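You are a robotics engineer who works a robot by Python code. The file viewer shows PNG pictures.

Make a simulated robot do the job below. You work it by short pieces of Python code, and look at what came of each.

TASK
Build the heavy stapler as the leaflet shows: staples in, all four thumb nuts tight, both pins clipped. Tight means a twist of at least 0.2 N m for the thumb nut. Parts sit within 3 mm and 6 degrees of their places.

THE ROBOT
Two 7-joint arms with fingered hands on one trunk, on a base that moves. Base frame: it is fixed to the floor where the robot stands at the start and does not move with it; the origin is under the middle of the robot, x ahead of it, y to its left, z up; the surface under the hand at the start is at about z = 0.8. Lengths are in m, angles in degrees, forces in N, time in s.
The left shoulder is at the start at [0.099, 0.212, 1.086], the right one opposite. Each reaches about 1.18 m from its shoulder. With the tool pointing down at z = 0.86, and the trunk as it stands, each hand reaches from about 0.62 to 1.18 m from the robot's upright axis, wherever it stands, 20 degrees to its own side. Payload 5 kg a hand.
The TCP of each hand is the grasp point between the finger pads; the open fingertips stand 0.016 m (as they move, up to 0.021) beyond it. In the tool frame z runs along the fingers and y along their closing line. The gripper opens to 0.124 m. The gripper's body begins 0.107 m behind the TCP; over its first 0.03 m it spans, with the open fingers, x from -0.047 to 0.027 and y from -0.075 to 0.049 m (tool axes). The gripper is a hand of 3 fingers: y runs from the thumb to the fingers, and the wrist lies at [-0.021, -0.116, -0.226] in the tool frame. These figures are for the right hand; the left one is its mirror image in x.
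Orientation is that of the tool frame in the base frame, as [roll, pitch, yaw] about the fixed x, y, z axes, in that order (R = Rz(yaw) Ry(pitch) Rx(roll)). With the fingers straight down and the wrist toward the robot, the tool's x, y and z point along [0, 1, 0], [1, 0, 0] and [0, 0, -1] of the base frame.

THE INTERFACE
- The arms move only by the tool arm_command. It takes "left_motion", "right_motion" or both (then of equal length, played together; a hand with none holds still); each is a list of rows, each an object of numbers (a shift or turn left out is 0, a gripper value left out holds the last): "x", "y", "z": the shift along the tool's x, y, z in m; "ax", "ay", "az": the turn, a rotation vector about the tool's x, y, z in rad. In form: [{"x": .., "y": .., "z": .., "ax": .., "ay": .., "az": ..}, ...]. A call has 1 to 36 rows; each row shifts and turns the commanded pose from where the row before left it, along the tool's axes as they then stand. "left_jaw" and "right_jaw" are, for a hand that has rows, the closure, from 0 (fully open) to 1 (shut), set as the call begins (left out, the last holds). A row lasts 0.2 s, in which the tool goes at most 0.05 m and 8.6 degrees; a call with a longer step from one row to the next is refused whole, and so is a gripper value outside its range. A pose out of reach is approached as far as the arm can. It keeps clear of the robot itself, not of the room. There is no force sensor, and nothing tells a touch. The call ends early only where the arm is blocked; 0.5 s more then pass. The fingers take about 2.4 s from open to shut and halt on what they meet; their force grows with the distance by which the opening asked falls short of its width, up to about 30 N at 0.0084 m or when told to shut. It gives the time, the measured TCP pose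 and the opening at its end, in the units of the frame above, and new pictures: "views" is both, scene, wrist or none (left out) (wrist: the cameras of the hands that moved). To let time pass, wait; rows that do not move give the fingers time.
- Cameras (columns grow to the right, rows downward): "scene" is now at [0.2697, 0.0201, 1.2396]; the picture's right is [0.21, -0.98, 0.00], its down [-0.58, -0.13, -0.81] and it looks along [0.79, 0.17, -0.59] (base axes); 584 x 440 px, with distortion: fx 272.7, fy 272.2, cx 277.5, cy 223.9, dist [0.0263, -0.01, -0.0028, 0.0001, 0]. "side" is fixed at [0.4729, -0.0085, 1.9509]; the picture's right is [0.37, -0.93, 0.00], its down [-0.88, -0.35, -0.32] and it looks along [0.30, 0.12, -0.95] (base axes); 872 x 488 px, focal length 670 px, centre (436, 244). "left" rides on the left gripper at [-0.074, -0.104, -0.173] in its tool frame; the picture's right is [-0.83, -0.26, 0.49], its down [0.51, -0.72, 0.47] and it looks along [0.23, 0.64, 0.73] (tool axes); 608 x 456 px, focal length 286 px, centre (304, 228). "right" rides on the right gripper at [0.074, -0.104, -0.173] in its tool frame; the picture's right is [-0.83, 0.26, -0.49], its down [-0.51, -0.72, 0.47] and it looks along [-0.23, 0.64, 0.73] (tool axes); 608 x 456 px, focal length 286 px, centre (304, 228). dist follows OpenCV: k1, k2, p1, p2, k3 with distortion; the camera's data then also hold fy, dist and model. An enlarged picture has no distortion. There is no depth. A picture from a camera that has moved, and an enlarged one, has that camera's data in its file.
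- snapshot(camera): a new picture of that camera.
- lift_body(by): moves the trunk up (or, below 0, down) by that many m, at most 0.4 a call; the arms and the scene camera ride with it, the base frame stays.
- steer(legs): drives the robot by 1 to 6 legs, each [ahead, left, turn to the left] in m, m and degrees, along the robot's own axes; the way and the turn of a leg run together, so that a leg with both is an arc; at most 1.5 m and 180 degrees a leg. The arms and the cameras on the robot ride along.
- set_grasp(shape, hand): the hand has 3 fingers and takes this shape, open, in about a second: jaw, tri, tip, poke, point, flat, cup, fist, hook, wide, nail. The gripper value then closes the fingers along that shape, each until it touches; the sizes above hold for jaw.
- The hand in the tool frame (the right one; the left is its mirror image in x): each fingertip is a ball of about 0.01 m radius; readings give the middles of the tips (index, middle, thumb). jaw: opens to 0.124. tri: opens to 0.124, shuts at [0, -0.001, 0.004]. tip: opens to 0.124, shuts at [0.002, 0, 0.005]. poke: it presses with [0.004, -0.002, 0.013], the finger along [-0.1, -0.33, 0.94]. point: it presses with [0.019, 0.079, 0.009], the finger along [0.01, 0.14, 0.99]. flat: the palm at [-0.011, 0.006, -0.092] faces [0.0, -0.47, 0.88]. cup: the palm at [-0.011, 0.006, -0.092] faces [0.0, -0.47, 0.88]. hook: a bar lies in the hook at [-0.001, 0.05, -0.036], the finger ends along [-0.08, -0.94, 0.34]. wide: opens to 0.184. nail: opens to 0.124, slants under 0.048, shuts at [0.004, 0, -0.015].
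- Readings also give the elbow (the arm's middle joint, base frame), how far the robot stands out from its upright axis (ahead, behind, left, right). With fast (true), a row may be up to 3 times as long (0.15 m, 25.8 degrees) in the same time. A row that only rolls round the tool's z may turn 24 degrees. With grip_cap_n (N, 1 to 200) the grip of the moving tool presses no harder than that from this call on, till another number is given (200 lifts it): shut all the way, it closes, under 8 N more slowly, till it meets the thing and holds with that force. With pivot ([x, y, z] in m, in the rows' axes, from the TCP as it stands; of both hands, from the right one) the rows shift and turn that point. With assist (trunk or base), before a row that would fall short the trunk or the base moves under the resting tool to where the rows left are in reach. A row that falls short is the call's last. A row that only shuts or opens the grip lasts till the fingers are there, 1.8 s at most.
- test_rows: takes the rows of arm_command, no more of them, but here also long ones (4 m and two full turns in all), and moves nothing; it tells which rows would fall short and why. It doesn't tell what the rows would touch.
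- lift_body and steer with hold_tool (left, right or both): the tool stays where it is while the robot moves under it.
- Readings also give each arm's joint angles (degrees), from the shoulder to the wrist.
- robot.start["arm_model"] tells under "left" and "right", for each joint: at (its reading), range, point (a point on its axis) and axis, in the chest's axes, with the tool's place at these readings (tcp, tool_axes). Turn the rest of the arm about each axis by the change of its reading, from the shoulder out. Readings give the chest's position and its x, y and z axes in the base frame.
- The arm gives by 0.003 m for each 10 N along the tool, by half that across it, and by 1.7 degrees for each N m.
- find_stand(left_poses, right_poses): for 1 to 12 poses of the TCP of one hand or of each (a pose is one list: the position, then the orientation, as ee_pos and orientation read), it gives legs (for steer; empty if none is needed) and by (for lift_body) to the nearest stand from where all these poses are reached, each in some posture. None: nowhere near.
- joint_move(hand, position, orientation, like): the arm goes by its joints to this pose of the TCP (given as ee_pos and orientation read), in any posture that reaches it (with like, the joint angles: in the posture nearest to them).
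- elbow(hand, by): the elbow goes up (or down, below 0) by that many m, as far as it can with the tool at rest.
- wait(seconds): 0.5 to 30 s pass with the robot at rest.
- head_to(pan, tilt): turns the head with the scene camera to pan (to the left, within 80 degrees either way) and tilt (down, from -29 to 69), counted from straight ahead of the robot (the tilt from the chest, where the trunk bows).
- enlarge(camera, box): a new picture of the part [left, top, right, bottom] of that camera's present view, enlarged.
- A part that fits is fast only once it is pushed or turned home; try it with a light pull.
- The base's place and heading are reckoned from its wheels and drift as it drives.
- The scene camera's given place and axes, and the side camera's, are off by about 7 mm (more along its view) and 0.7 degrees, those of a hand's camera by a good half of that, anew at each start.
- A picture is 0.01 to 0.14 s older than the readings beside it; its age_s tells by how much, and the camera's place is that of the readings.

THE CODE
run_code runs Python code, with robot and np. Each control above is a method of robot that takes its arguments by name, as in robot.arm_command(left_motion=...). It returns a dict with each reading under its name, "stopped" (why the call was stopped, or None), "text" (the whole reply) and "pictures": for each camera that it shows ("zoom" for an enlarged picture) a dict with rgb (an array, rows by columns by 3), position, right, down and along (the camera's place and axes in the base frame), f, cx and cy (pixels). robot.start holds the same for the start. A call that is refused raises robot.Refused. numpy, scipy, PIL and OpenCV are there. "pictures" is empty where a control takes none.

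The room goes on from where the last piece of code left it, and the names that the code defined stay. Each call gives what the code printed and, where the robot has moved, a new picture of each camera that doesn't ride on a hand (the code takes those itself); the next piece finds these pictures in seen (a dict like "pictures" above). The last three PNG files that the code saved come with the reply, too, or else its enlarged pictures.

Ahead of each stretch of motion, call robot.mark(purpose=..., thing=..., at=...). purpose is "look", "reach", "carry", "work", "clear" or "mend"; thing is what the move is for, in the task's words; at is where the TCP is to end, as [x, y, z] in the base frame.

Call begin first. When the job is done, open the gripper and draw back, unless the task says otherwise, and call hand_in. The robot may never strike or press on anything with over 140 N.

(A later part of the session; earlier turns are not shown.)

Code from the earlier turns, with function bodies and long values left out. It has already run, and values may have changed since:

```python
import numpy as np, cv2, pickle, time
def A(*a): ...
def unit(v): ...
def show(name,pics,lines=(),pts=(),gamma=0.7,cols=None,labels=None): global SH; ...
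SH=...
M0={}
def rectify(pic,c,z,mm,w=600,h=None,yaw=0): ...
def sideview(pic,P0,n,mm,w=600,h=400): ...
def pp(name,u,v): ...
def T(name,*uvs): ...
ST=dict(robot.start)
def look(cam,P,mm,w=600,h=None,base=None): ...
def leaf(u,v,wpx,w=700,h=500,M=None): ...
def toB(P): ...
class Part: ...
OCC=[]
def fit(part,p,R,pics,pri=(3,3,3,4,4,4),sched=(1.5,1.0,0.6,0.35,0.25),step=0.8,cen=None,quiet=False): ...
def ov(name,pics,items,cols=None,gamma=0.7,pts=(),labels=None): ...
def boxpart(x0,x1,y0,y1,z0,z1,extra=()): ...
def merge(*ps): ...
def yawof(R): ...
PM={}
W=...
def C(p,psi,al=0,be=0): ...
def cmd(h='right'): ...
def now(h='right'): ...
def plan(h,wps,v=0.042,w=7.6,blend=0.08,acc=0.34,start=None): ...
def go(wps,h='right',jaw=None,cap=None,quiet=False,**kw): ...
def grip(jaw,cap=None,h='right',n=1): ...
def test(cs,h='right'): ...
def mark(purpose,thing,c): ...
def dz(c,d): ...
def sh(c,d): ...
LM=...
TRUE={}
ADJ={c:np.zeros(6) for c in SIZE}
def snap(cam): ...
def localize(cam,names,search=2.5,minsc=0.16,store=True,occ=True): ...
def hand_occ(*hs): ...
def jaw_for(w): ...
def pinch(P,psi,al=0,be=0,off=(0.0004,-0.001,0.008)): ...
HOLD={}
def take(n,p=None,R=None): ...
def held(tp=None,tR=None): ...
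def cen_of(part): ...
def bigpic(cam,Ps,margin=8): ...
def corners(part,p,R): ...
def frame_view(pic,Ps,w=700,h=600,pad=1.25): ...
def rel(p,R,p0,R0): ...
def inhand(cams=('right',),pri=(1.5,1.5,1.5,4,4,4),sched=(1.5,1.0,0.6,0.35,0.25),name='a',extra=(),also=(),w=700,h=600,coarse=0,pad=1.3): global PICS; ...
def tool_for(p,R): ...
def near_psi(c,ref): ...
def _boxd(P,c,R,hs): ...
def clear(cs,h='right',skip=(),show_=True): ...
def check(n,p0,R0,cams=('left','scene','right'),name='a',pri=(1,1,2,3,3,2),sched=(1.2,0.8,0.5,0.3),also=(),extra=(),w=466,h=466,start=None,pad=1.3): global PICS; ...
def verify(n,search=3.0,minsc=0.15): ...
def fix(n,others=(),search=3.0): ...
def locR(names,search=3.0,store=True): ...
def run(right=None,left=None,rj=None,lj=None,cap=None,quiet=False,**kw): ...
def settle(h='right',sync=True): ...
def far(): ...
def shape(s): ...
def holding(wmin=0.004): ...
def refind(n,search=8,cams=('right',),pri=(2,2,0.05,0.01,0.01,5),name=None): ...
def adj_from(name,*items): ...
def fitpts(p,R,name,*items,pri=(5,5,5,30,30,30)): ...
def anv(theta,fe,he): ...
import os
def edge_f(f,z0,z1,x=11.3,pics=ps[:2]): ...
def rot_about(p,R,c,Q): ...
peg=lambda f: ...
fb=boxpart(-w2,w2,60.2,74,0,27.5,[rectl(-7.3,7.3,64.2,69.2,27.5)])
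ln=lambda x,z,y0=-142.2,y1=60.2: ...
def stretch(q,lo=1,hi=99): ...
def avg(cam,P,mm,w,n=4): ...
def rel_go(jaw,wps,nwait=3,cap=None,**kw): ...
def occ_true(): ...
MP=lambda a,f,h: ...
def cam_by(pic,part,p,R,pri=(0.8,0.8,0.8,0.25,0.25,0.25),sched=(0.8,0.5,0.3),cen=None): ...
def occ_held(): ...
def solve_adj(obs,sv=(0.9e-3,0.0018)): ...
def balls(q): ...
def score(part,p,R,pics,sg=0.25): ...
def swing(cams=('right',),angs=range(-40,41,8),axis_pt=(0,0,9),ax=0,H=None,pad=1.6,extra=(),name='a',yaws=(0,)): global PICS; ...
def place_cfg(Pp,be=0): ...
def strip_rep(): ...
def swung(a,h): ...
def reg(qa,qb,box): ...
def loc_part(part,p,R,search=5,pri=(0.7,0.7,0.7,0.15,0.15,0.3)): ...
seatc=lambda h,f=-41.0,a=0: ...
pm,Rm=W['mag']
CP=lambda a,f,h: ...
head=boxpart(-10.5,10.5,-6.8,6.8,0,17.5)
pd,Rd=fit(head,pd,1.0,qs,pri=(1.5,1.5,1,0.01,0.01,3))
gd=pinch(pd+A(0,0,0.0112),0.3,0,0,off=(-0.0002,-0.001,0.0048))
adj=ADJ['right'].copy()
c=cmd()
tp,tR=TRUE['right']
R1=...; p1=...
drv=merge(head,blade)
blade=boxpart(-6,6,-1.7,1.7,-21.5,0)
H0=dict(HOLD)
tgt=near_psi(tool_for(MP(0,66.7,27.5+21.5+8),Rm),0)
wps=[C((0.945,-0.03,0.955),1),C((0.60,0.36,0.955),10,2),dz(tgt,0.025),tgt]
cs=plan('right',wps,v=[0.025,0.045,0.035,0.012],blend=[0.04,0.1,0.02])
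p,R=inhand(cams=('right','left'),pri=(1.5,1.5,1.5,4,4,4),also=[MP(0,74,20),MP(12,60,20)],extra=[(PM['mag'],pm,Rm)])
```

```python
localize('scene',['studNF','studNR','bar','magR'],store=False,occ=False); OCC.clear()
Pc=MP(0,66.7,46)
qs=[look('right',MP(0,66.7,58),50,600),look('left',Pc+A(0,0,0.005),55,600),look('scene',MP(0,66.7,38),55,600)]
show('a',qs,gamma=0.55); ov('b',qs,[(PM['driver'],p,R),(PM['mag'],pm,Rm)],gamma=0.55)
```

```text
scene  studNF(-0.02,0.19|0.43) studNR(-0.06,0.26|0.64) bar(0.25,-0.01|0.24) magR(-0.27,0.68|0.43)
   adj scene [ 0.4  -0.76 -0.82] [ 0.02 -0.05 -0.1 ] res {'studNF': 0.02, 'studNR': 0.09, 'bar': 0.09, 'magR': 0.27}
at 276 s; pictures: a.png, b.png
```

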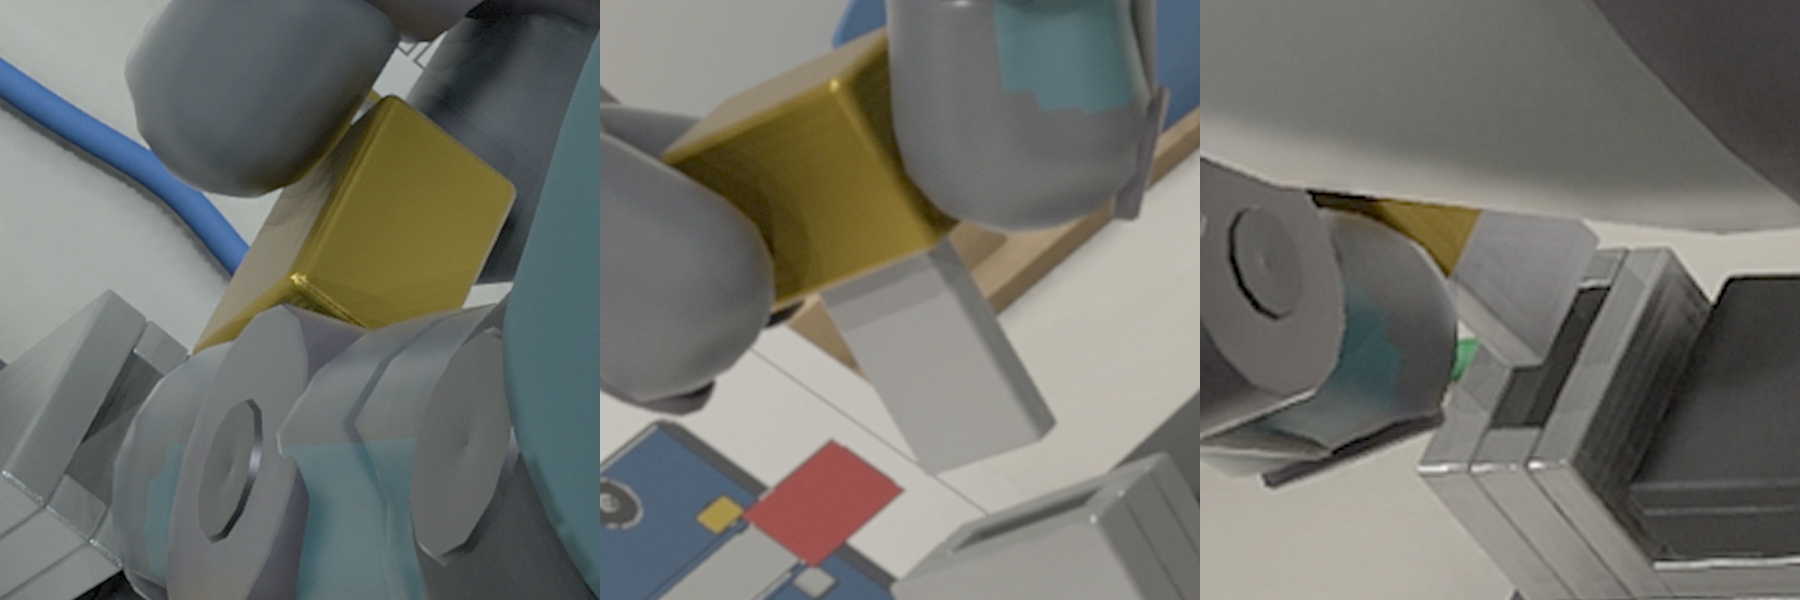

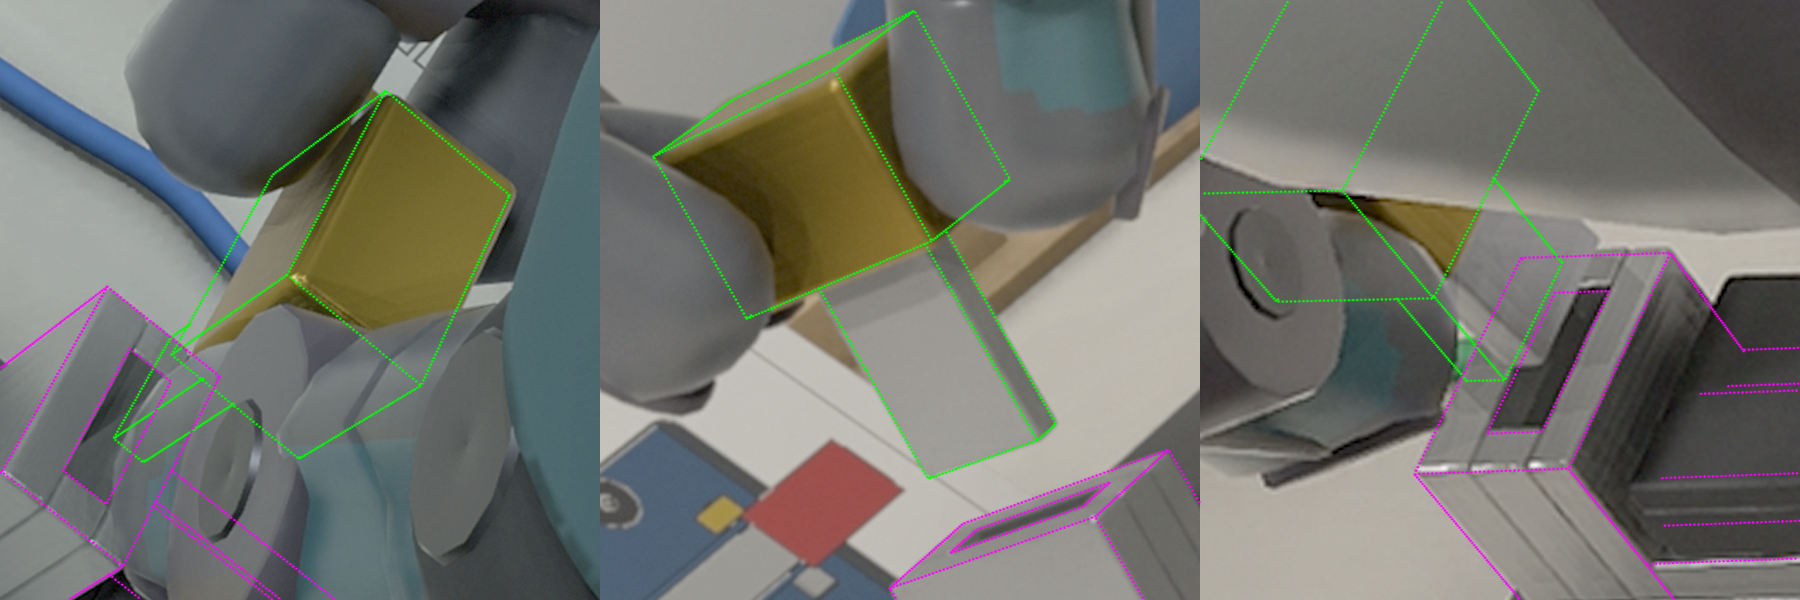

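```python
qS=SH['a'][2][0]; occ_held(); cam_by(qS,Part(fb.L,fb.S),pm,Rm,pri=(0.8,0.8,0.8,0.01,0.01,0.01),sched=(0.6,0.35,0.25))
for nm,v in {'tip NR':((1541,364),(1056,423)),'tip NF':((1507,366),(1039,440)),'top NF':((294,276),(835,80))}.items():
    X=T('a',*v); print(nm,np.round((X-pm)@Rm*1e3,2))
items=[((388,93),(10.5,6.8,17.5)),((519,187),(10.5,-6.8,17.5)),((293,275),(-10.5,6.8,17.5)),((835,78),(-10.5,6.8,17.5)),((934,245),(-10.5,6.8,0)),((190,353),(-10.5,6.8,0)),
 ((1541,364),(-6,-1.6,-21.5)),((1056,423),(-6,-1.6,-21.5)),((1507,366),(-6,1.6,-21.5)),((1039,440),(-6,1.6,-21.5)),((1598,241),(6,-1.6,-21.5)),((930,476),(6,1.6,-21.5))]
p,R=fitpts(p,R,'a',*items); print(rel(p,R,pm,Rm)); occ_true()
p,R=fit(PM['driver'],p,R,[s[0] for s in SH['a']],pri=(0.5,0.5,0.5,1,1,1),sched=(0.5,0.35,0.25)); print(rel(p,R,pm,Rm),'tip',(p+R@A(0,0,-0.0215)-pm)@Rm*1e3); take('driver',p,R)
OCC.clear(); ov('b',[s[0] for s in SH['a']],[(PM['driver'],p,R),(PM['mag'],pm,Rm)],gamma=0.55)
```

```text
fit d(mm,deg) [ 0.28 -0.08  0.07 -0.   -0.    0.  ] n 119 inl 0.85 sd [0.34 0.4  0.58 0.01 0.01 0.01]
  tri [0.5484 0.5271 0.8684] [0.02, 0.02]
tip NR [-4.67 62.86 34.1 ]
  tri [0.5484 0.5303 0.8682] [0.05, 0.05]
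tip NF [-4.59 66.04 33.9 ]
  tri [0.5427 0.5369 0.9067] [0.02, 0.02]
top NF [-10.08  72.85  72.44]
   res mm [0.37 0.13 0.07 0.09 0.17 0.54 0.16 0.07 0.12 0.12 0.43 0.05]
[ 0.8  65.33 55.73 -2.61 -1.62 -0.11]
  fit d(mm,deg) [-0.06 -0.05  0.01  0.04  0.11 -0.23] n 401 inl 0.74 sd [0.06 0.06 0.07 0.2  0.24 0.38]
[ 0.74 65.28 55.74 -2.57 -1.51 -0.34] tip [ 1.2982 64.3148 34.2705]
at 276 s; pictures: b.png
```

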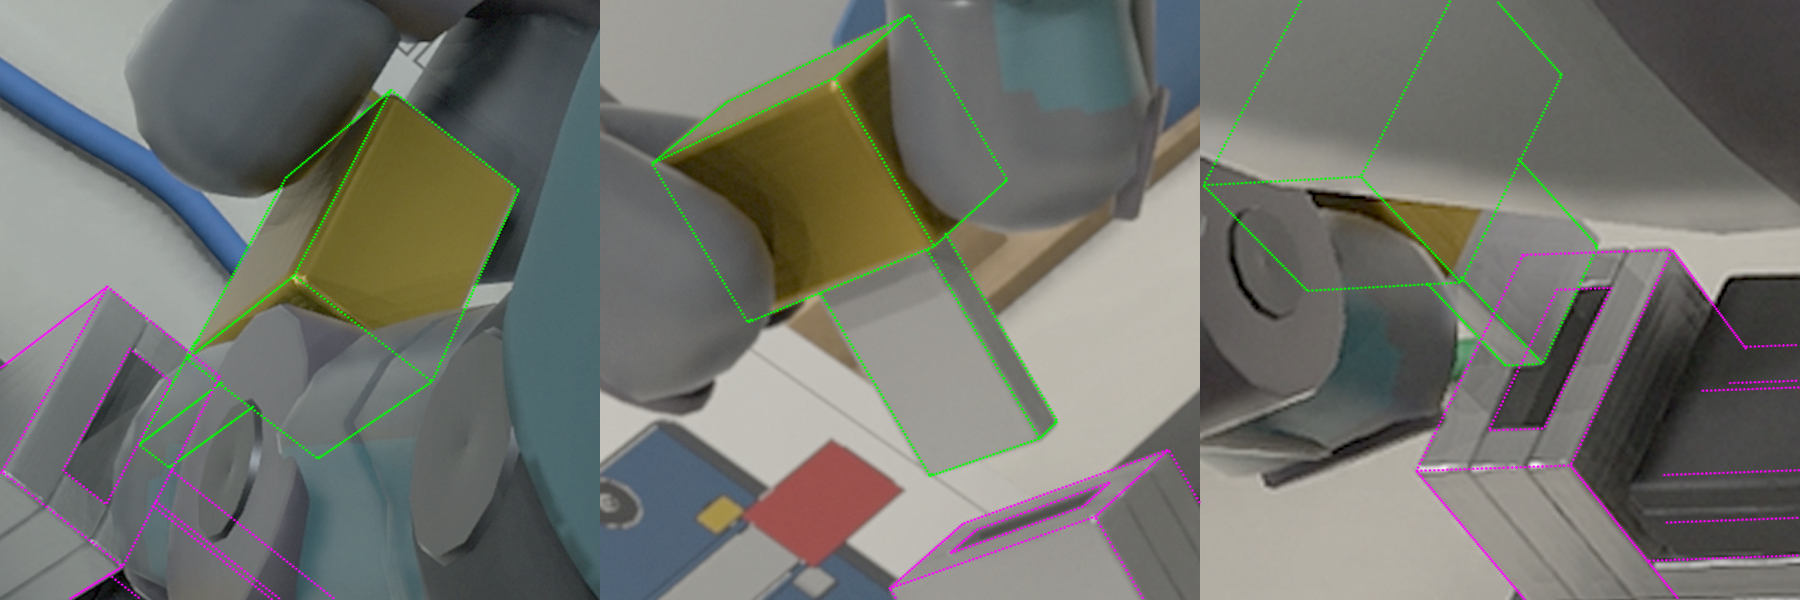

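```python
t=near_psi(tool_for(MP(0,66.7,27.5+21.5+1.8),Rm),0); print(t); go([t],v=0.003,w=2); H0=dict(HOLD)
pr,lr=locR(['studNF','studNR','bar','magF','magR'],search=5); settle()
ADJ['scene']=np.zeros(6); localize('scene',['studNF','studNR','bar','magR'],store=False,occ=False)
qs=[look('right',MP(0,66.7,54),50,600),look('left',MP(0,66.7,45),55,600),look('scene',MP(0,66.7,35),55,600)]
occ_held(); cam_by(qs[2],Part(fb.L,fb.S),pm,Rm,pri=(0.8,0.8,0.8,0.01,0.01,0.01),sched=(0.6,0.35,0.25)); occ_true()
p,R=fit(PM['driver'],*held(),qs,pri=(0.7,0.7,0.7,1,1,1),sched=(0.7,0.5,0.35,0.25)); print(rel(p,R,pm,Rm),'tip',(p+R@A(0,0,-0.0215)-pm)@Rm*1e3); take('driver',p,R)
OCC.clear(); ov('a',qs,[(PM['driver'],p,R),(PM['mag'],pm,Rm)],gamma=0.55)
```

```text
[ 0.5509  0.5322  0.9003 12.8271  3.7144  1.0768]
right at [0.5526 0.5321 0.9009] [12.9  3.7  1.2] err mm/deg [ 1.7 -0.1  0.6  0.1 -0.   0.1] w 0.0121 q [116  -5 -93 110  44 -97 101] elb [0.58 0.06 1.13] t 276.7
   right  bar(1.71,0.53|0.39) magF(1.90,0.62|0.26)
   adj right [-1.54 -0.61 -0.35] [ 0.02 -0.06 -0.01] res {'bar': 0.08, 'magF': 0.11}
   true right [0.5506 0.5314 0.9014] [12.97  3.71  1.14] true-cmd [-0.24 -0.78  1.06  0.14 -0.    0.06]
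   scene  studNF(-0.17,0.04|0.43) studNR(-0.13,0.08|0.61) bar(0.04,-0.21|0.23) magR(-0.31,0.48|0.42)
   adj scene [ 0.27 -0.59 -0.57] [ 0.01 -0.03 -0.1 ] res {'studNF': 0.02, 'studNR': 0.13, 'bar': 0.09, 'magR': 0.25}
  fit d(mm,deg) [ 0.3  -0.04  0.14 -0.   -0.    0.  ] n 106 inl 0.90 sd [0.34 0.41 0.59 0.01 0.01 0.01]
  fit d(mm,deg) [ 0.41 -0.05 -0.55 -0.82 -0.58 -0.4 ] n 428 inl 0.68 sd [0.06 0.06 0.06 0.2  0.24 0.38]
[ 0.14 65.88 51.31 -0.78 -0.53 -0.25] tip [ 0.3392 65.5874 29.8168]
at 277 s; pictures: scene, side, a.png
```

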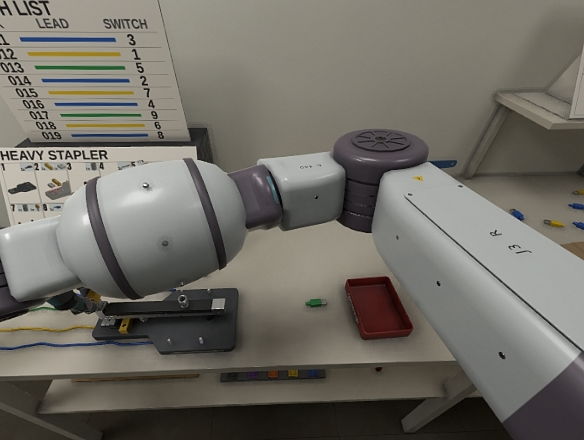

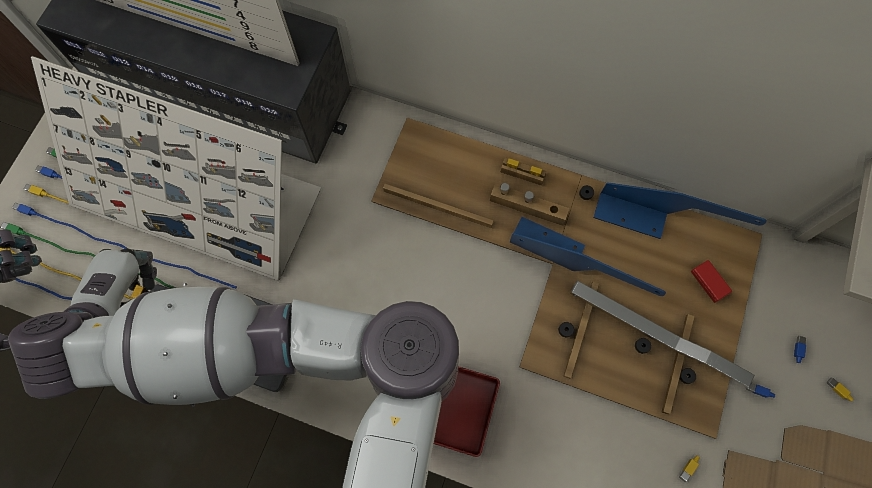

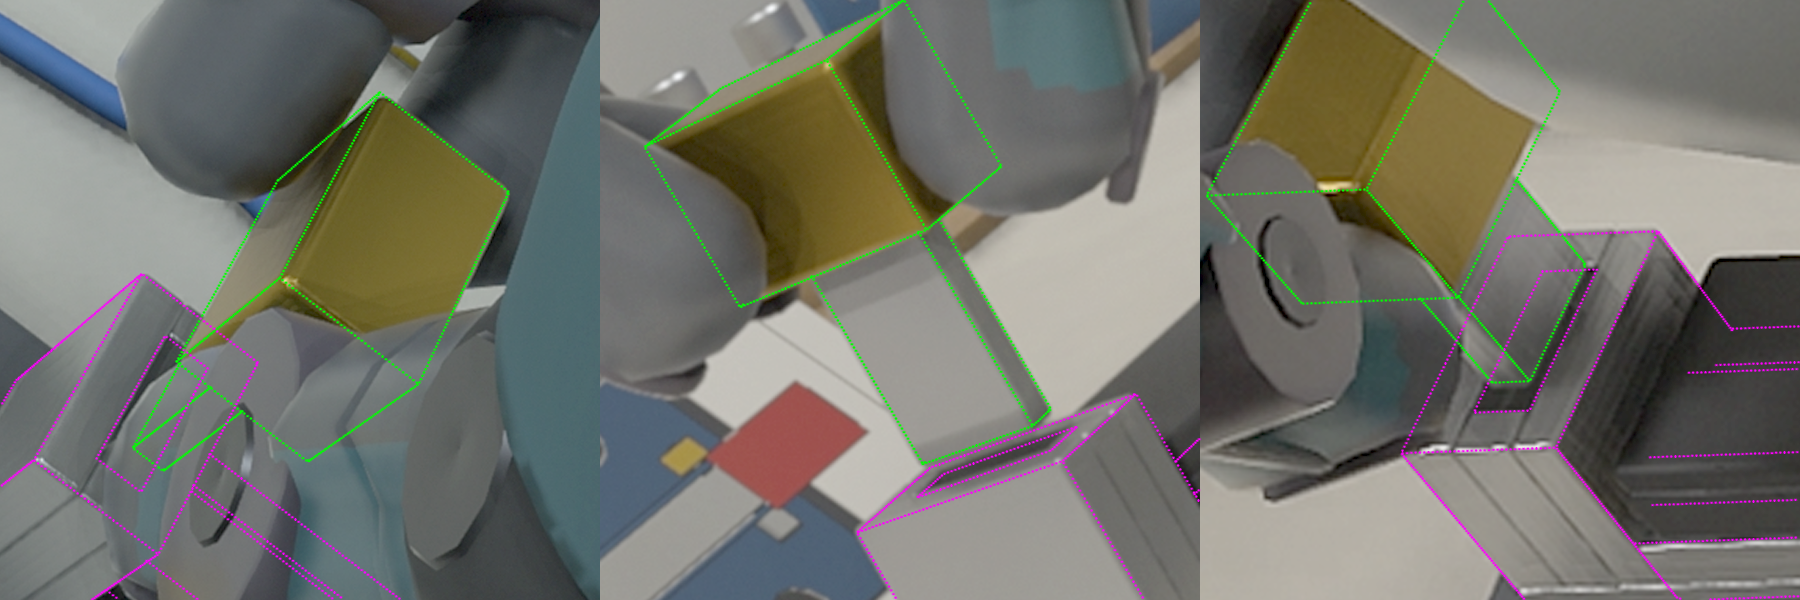

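```python
c=cmd(); t1=sh(c,Rm@A(-0.3,1.2,-0.6)*1e-3); t2=dz(t1,-0.006)
go([t1,t2],v=[0.0015,0.003],blend=0.0005)
pr,lr=locR(['studNF','studNR','bar','magF','magR'],search=5); settle(sync=False)
qs=[look('right',MP(0,66.7,48),50,600),look('left',MP(0,66.7,40),55,600),look('scene',MP(0,66.7,35),55,600)]; occ_true()
p0,R0=held(); p,R=fit(PM['driver'],p0,R0,qs,pri=(0.7,0.7,1.5,2,2,2),sched=(1,0.7,0.5,0.35,0.25)); print(rel(p,R,pm,Rm),'tip',(p+R@A(0,0,-0.0215)-pm)@Rm*1e3); take('driver',p,R)
OCC.clear(); ov('a',qs,[(PM['driver'],p,R),(PM['mag'],pm,Rm)],gamma=0.55)
```

```text
right at [0.551  0.532  0.8934] [12.9  3.7  1.2] err mm/deg [ 0.7 -0.6 -1.4 -0.   0.   0.1] w 0.0121 q [115  -5 -94 110  43 -96 101] elb [0.58 0.06 1.13] t 277.6
   right  bar(0.85,0.39|0.41) magF(0.94,0.64|0.23)
   adj right [-0.73 -0.71 -0.51] [-0.01 -0.03  0.01] res {'bar': 0.09, 'magF': 0.11}
   true right [0.5499 0.5328 0.8939] [13.02  3.69  1.12] true-cmd [-0.36  0.19 -0.86  0.05 -0.02 -0.02]
  fit d(mm,deg) [-0.13  0.11  0.53  0.34 -0.05 -0.25] n 393 inl 0.75 sd [0.06 0.06 0.06 0.22 0.24 0.37]
[-0.64 67.39 44.38 -0.46 -0.58 -0.45] tip [-0.4222 67.2132 22.8846]
at 278 s; pictures: scene, side, a.png
```

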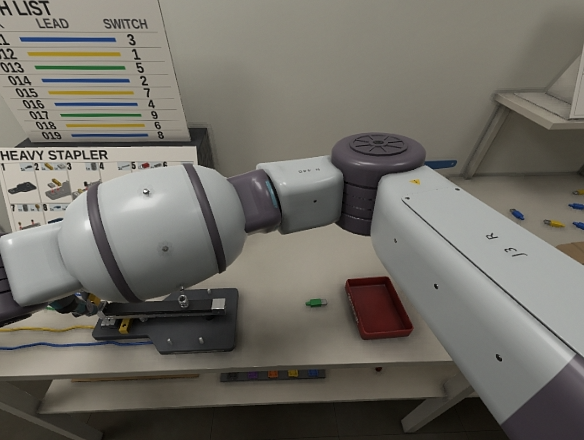

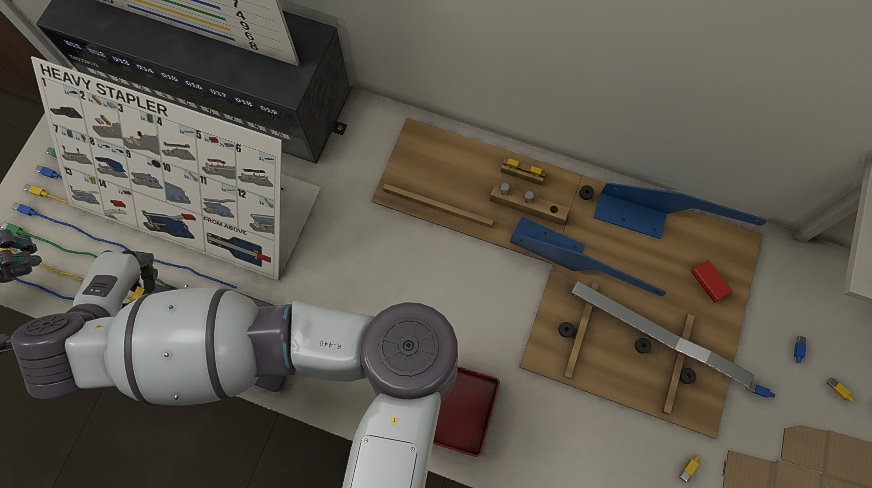

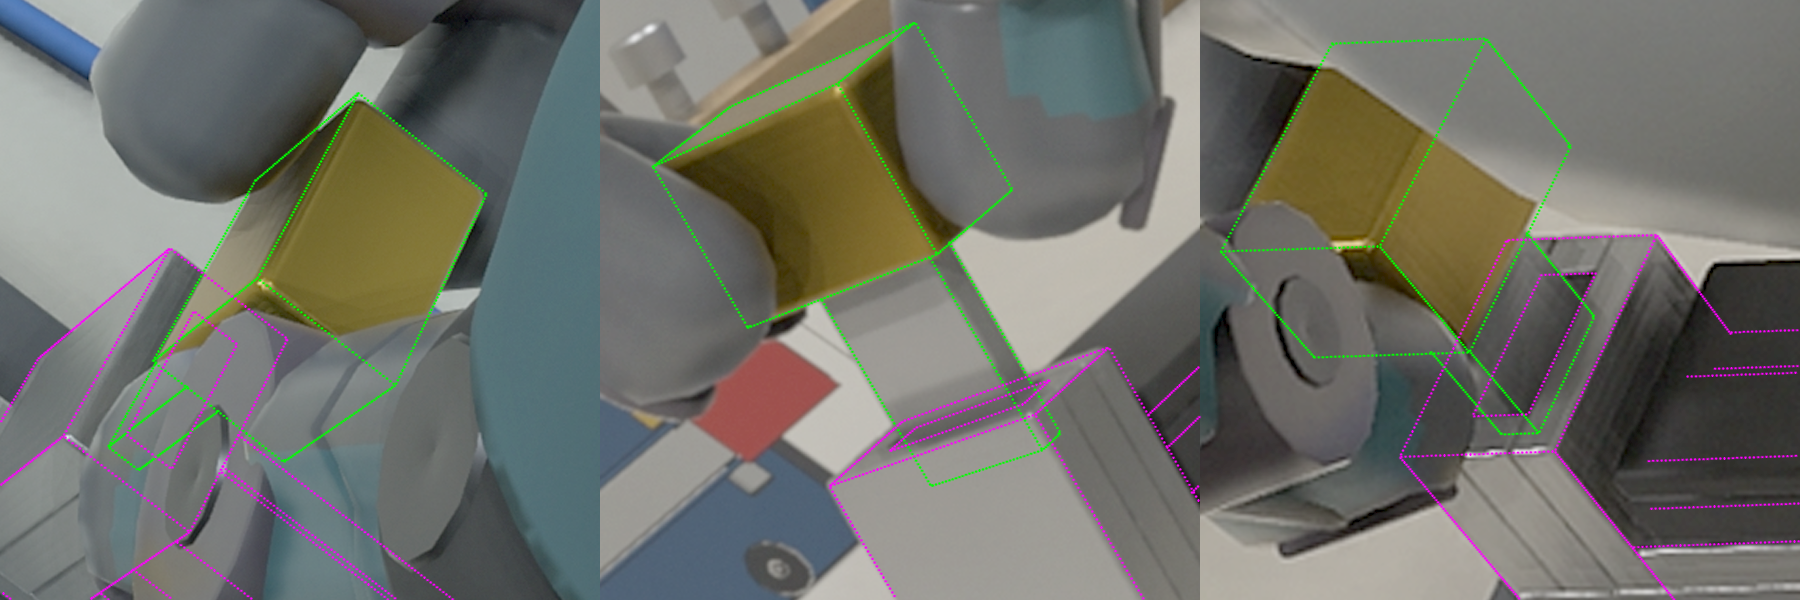

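```python
c=cmd(); t1=sh(c,Rm@A(0.4,-0.5,-14.0)*1e-3); go([t1],v=0.004)
pr,lr=locR(['studNF','studNR','bar'],search=5); settle(sync=False)
qs=[look('right',MP(0,66.7,38),50,500),look('left',MP(0,66.7,35),55,500)]; occ_true()
p0,R0=held(); p,R=fit(head,p0,R0,qs,pri=(0.7,0.7,1.5,2,2,2),sched=(1,0.7,0.5,0.35,0.25)); print(rel(p,R,pm,Rm))
OCC.clear(); ov('a',qs,[(head,p,R),(PM['mag'],pm,Rm)],gamma=0.55)
ms=bigpic('side',[A(x,y,z) for x in(0.85,1.08) for y in(0.03,-0.42) for z in(0.8,0.89)])
show('b',[rectify(ms,A(0.97,-0.19,0),0.804,480,1400,800)])
show('c',[leaf(363,570,225,1400,900)],gamma=0.8)
```

```text
right at [0.5522 0.5317 0.8804] [12.9  3.7  1.2] err mm/deg [ 1.5 -0.5 -0.4 -0.   0.   0.1] w 0.0121 q [112  -5 -94 110  41 -96 100] elb [0.58 0.06 1.11] t 278.9
   right 
   no landmarks for right
   true right [0.552  0.5306 0.88  ] [12.96  3.65  1.2 ] true-cmd [ 1.32 -1.57 -0.79 -0.01 -0.06  0.06]
  fit d(mm,deg) [-0.26 -0.25 -0.56 -0.35  0.16 -1.01] n 196 inl 0.72 sd [0.27 0.12 0.1  0.46 0.62 0.65]
[ 1.09 64.84 29.89 -0.74 -0.35 -1.52]
at 279 s; pictures: scene, side, a.png, b.png, c.png
```

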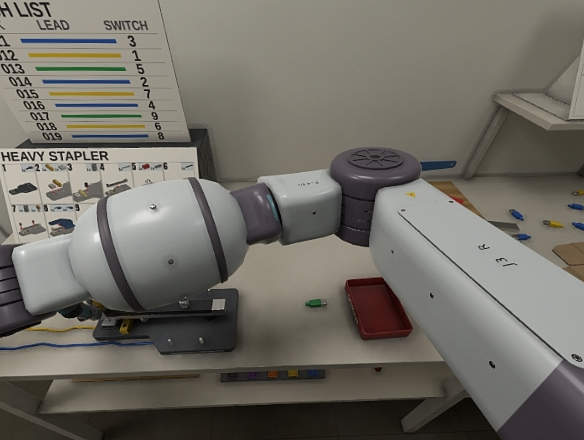

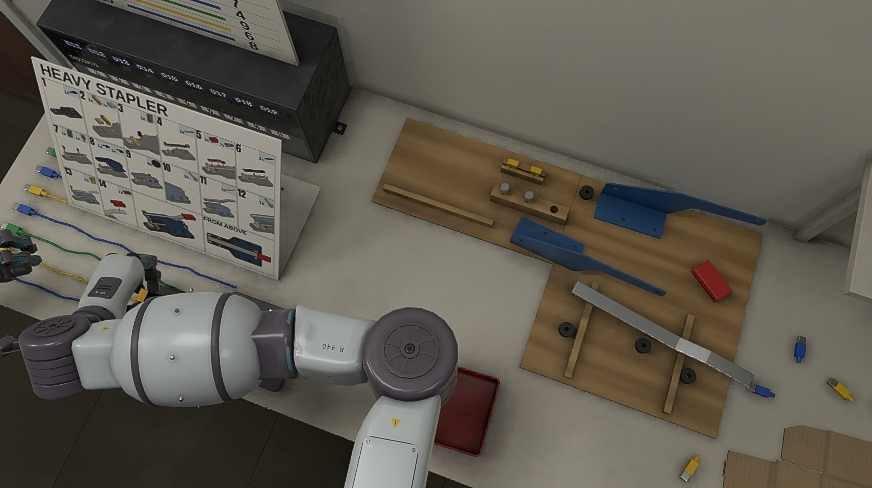

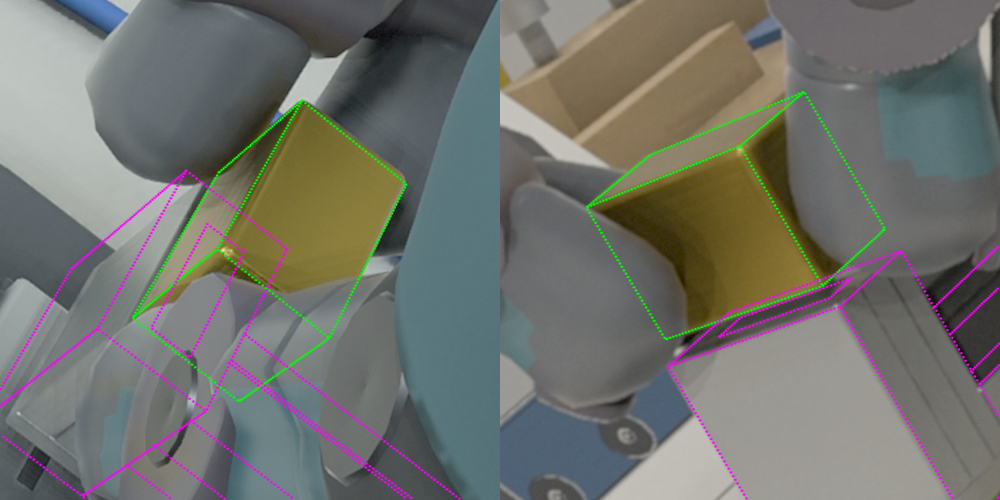

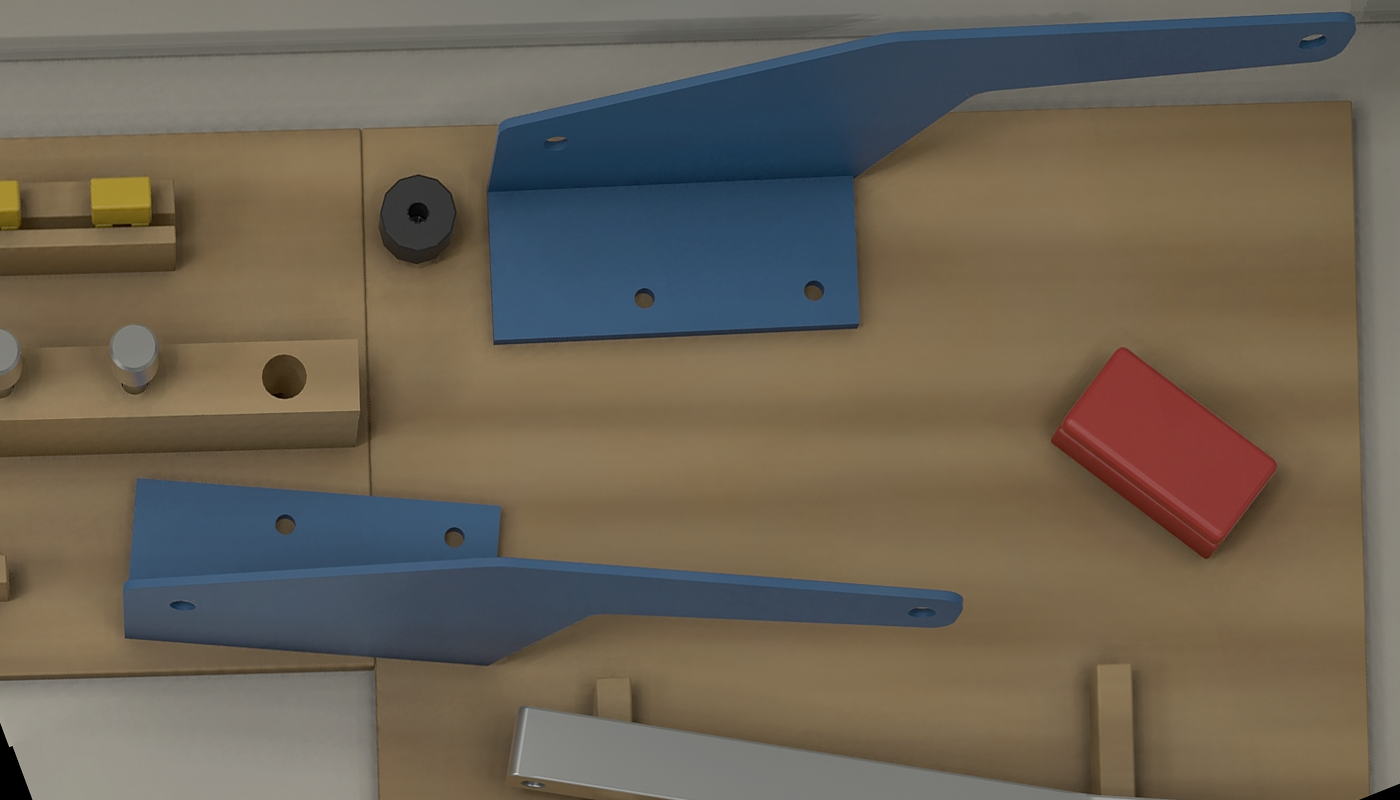

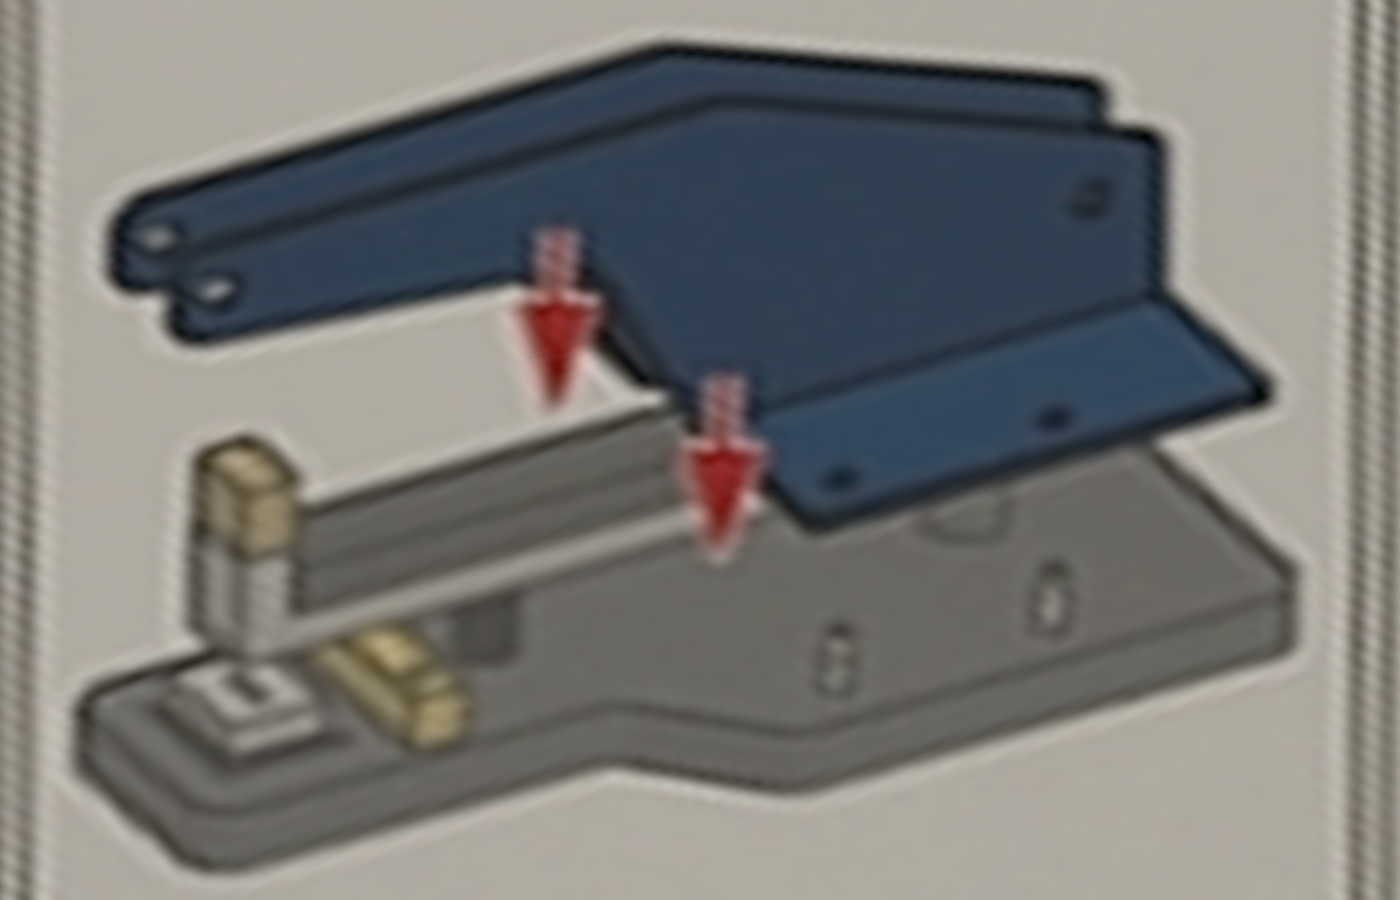

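```python
for n in('studFF','studFR','studNF','studNR'): print(n,np.round(toB(LM[n][1]),2),LM[n][0].C)
def pose_from_holes(Pr,Pf,a):
    d=unit((Pf-Pr)*A(1,1,0)); R=np.array([np.cross(d,A(0,0,1)),d,A(0,0,1)]).T; mid=(Pr+Pf)/2; mid[2]=0.7998
    return mid-R@A(a,-94,0)*1e-3,R
W['frameN']=pose_from_holes(pp('b',285,524),pp('b',454,537),-54); W['frameF']=pose_from_holes(pp('b',644,298),pp('b',814,290),54)
for n in('frameN','frameF'): print(n,W[n][0],yawof(W[n][1]))
for nm,uv in {'N rear outer':(137,479),'N front outer':(501,507),'F rear outer':(493,340),'F front outer':(858,324),'F rear inner':(488,191),'F front inner':(854,177)}.items():
    pz,Rz_=W['frame'+nm[0]]; print(nm,np.round((pp('b',*uv)-pz)@Rz_*1e3,1))
pN,RN=W['frameN']; pF,RF=W['frameF']
for nm,P in {'N rear hole':A(0.8885,-0.0134,0.8346),'N front hole':A(0.8701,-0.2505,0.8779)}.items(): print(nm,np.round((P-pN)@RN*1e3,1))
for nm,P in {'F rear hole':A(1.0431,-0.1384,0.8343),'F front hole':A(1.0533,-0.376,0.8779)}.items(): print(nm,np.round((P-pF)@RF*1e3,1))
qa=sideview(M0['scene'],pN+RN@A(-12.3,-40,45)*1e-3,-RN[:,0],300,1400,520); qb=sideview(M0['scene'],pF+RF@A(15.3,-40,45)*1e-3,-RF[:,0],300,1400,520)
show('a',[qa,qb],cols=1,gamma=0.6)
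```

```text
studFF [ 54.15 -64.9    0.  ] [(array([0., 0., 0.]), 3, 0, 15, array([0., 0., 1.]))]
studFR [  54.15 -122.9     0.  ] [(array([0., 0., 0.]), 3, 0, 15, array([0., 0., 1.]))]
studNF [-53.85 -64.9    0.  ] [(array([0., 0., 0.]), 3, 0, 15, array([0., 0., 1.]))]
studNR [ -53.85 -122.9     0.  ] [(array([0., 0., 0.]), 3, 0, 15, array([0., 0., 1.]))]
frameN [ 0.8642 -0.1663  0.7998] 175.6012946450045
frameF [ 1.0647 -0.2913  0.7998] -177.3057157101439
N rear outer [ -65.5 -174.8    4.2]
N front outer [-65.5 -49.7   4.2]
F rear outer [  66.  -175.6    4.2]
F front outer [ 66.4 -50.3   4.2]
F rear inner [  14.8 -174.9    4.2]
F front inner [ 15.9 -49.3   4.2]
N rear hole [ -12.5 -154.3   34.8]
N front hole [-12.3  83.5  78.1]
F rear hole [  14.4 -153.7   34.5]
F front hole [15.4 84.1 78.1]
at 279 s; pictures: a.png
```

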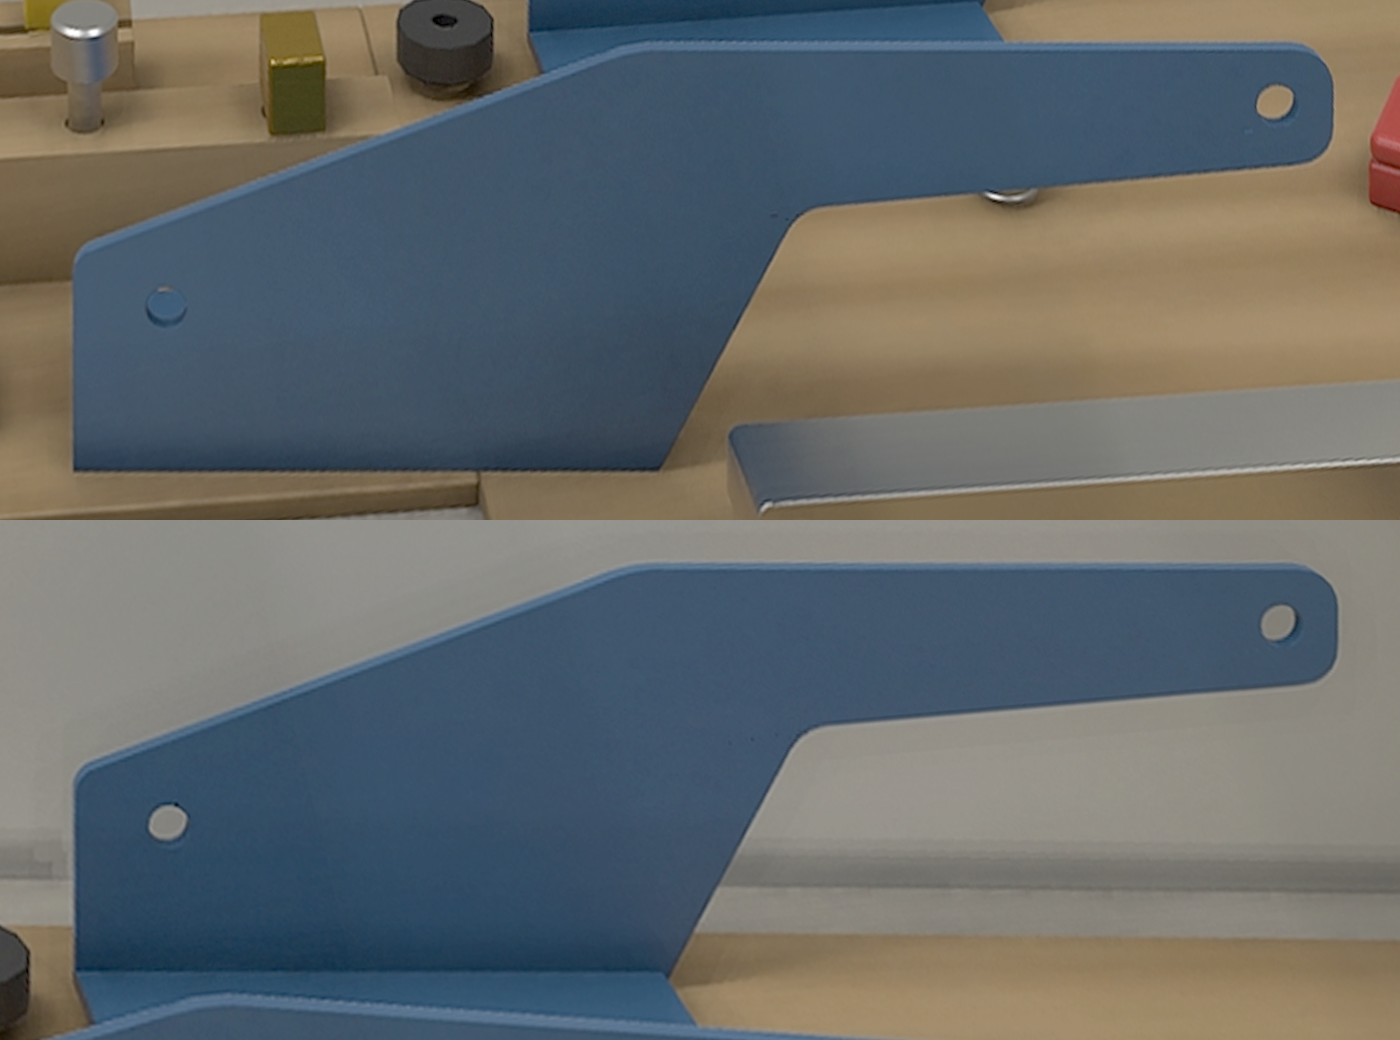

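```python
print(cmd(), now(), ST['right_gripper_width'])
print(list(PM), list(W), list(LM))
p,R=held(); print(rel(p,R,*W['mag']))
Pd=MP(0,66.7,30)
ps=[look('right',Pd,90,700),look('left',Pd,90,700)]
show('a',ps)
im=leaf(363,570,230,700,700) if False else None
import inspect
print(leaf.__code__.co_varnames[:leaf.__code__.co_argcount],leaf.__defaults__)
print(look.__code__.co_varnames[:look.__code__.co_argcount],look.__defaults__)
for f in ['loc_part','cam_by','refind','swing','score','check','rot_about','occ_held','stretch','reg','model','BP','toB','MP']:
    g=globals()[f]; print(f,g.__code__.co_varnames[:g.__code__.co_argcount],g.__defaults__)
```

```text
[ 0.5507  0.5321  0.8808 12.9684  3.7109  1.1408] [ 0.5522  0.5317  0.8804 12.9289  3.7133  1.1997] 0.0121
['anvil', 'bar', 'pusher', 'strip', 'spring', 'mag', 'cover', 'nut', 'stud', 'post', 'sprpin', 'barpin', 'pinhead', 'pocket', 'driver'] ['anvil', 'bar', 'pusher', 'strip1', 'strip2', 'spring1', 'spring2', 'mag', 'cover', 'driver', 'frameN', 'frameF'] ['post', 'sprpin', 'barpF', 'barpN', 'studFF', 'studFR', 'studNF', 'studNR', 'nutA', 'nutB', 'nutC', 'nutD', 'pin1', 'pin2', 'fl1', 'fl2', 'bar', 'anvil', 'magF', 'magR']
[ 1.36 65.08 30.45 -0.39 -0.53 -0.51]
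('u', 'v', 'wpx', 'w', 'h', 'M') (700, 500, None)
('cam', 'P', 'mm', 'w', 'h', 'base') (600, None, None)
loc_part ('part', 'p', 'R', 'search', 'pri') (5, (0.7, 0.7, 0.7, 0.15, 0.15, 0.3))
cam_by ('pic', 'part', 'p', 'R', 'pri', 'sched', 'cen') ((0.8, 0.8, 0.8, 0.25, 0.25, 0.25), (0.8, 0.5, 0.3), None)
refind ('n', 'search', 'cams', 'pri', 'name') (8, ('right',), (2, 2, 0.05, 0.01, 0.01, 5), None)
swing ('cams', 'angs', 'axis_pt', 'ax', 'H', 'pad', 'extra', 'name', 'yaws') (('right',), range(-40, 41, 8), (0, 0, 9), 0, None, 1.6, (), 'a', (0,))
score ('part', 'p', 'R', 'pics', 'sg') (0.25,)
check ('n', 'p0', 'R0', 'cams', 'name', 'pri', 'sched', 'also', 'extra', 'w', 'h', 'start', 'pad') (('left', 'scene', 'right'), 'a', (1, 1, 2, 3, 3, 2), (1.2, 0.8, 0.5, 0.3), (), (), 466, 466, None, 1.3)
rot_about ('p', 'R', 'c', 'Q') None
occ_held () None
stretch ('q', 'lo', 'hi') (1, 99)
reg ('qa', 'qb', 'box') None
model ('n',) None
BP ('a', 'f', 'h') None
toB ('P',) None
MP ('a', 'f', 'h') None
at 279 s; pictures: a.png
```

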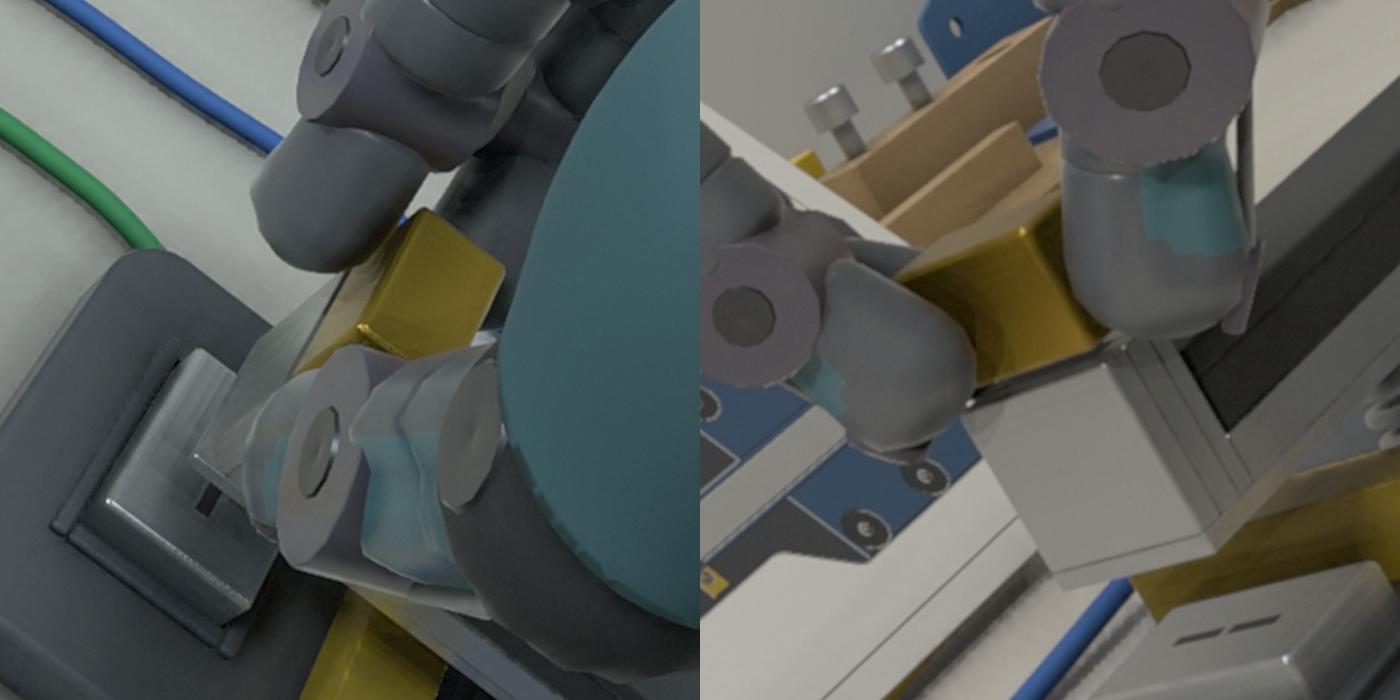

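```python
c=cmd(); up=dz(c,0.075)
mark('clear','driver',up)
rel_go(jaw_for(0.038),[up],nwait=4,v=0.03)
HOLD.clear()
print(locR(['studFF','studNF','studFR','studNR','anvil','magF','magR','post'],search=4)[1]); settle()
p0,R0=MP(0,66.7,27.5),W['mag'][1]
OCC.clear()
p,R=check('driver',p0,R0)
```

```text
right at [0.5515 0.5298 0.9549] [12.9  3.7  1.2] err mm/deg [ 0.8 -2.3 -0.9 -0.   0.   0.1] w 0.0371 q [120  -5 -90 111  49 -98 100] elb [0.59 0.06 1.17] t 282.4
   right  studFR(0.53,1.24|0.49) anvil(0.85,1.98|0.27) magF(0.80,1.17|0.22) x-post(4.00,-2.75|0.13)
   adj right [-0.69 -1.09 -0.69] [ 0.06 -0.    0.  ] res {'studFR': 0.04, 'anvil': 0.74, 'magF': 0.05}
['ri studFR', 'ri anvil', 'ri magF']
   true right [0.5505 0.5315 0.9566] [12.98  3.73  1.11] true-cmd [-0.17 -0.65  0.78  0.01  0.02 -0.03]
  fit d(mm,deg) [-0.6   0.24  0.44 -0.42  0.72 -1.95] n 626 inl 0.57 sd [0.06 0.07 0.06 0.25 0.25 0.29]
   driver off its seat (mm,deg): [-0.56  0.27  0.44 -0.4   0.74 -1.95]
at 282 s; pictures: scene, side, a.png
```

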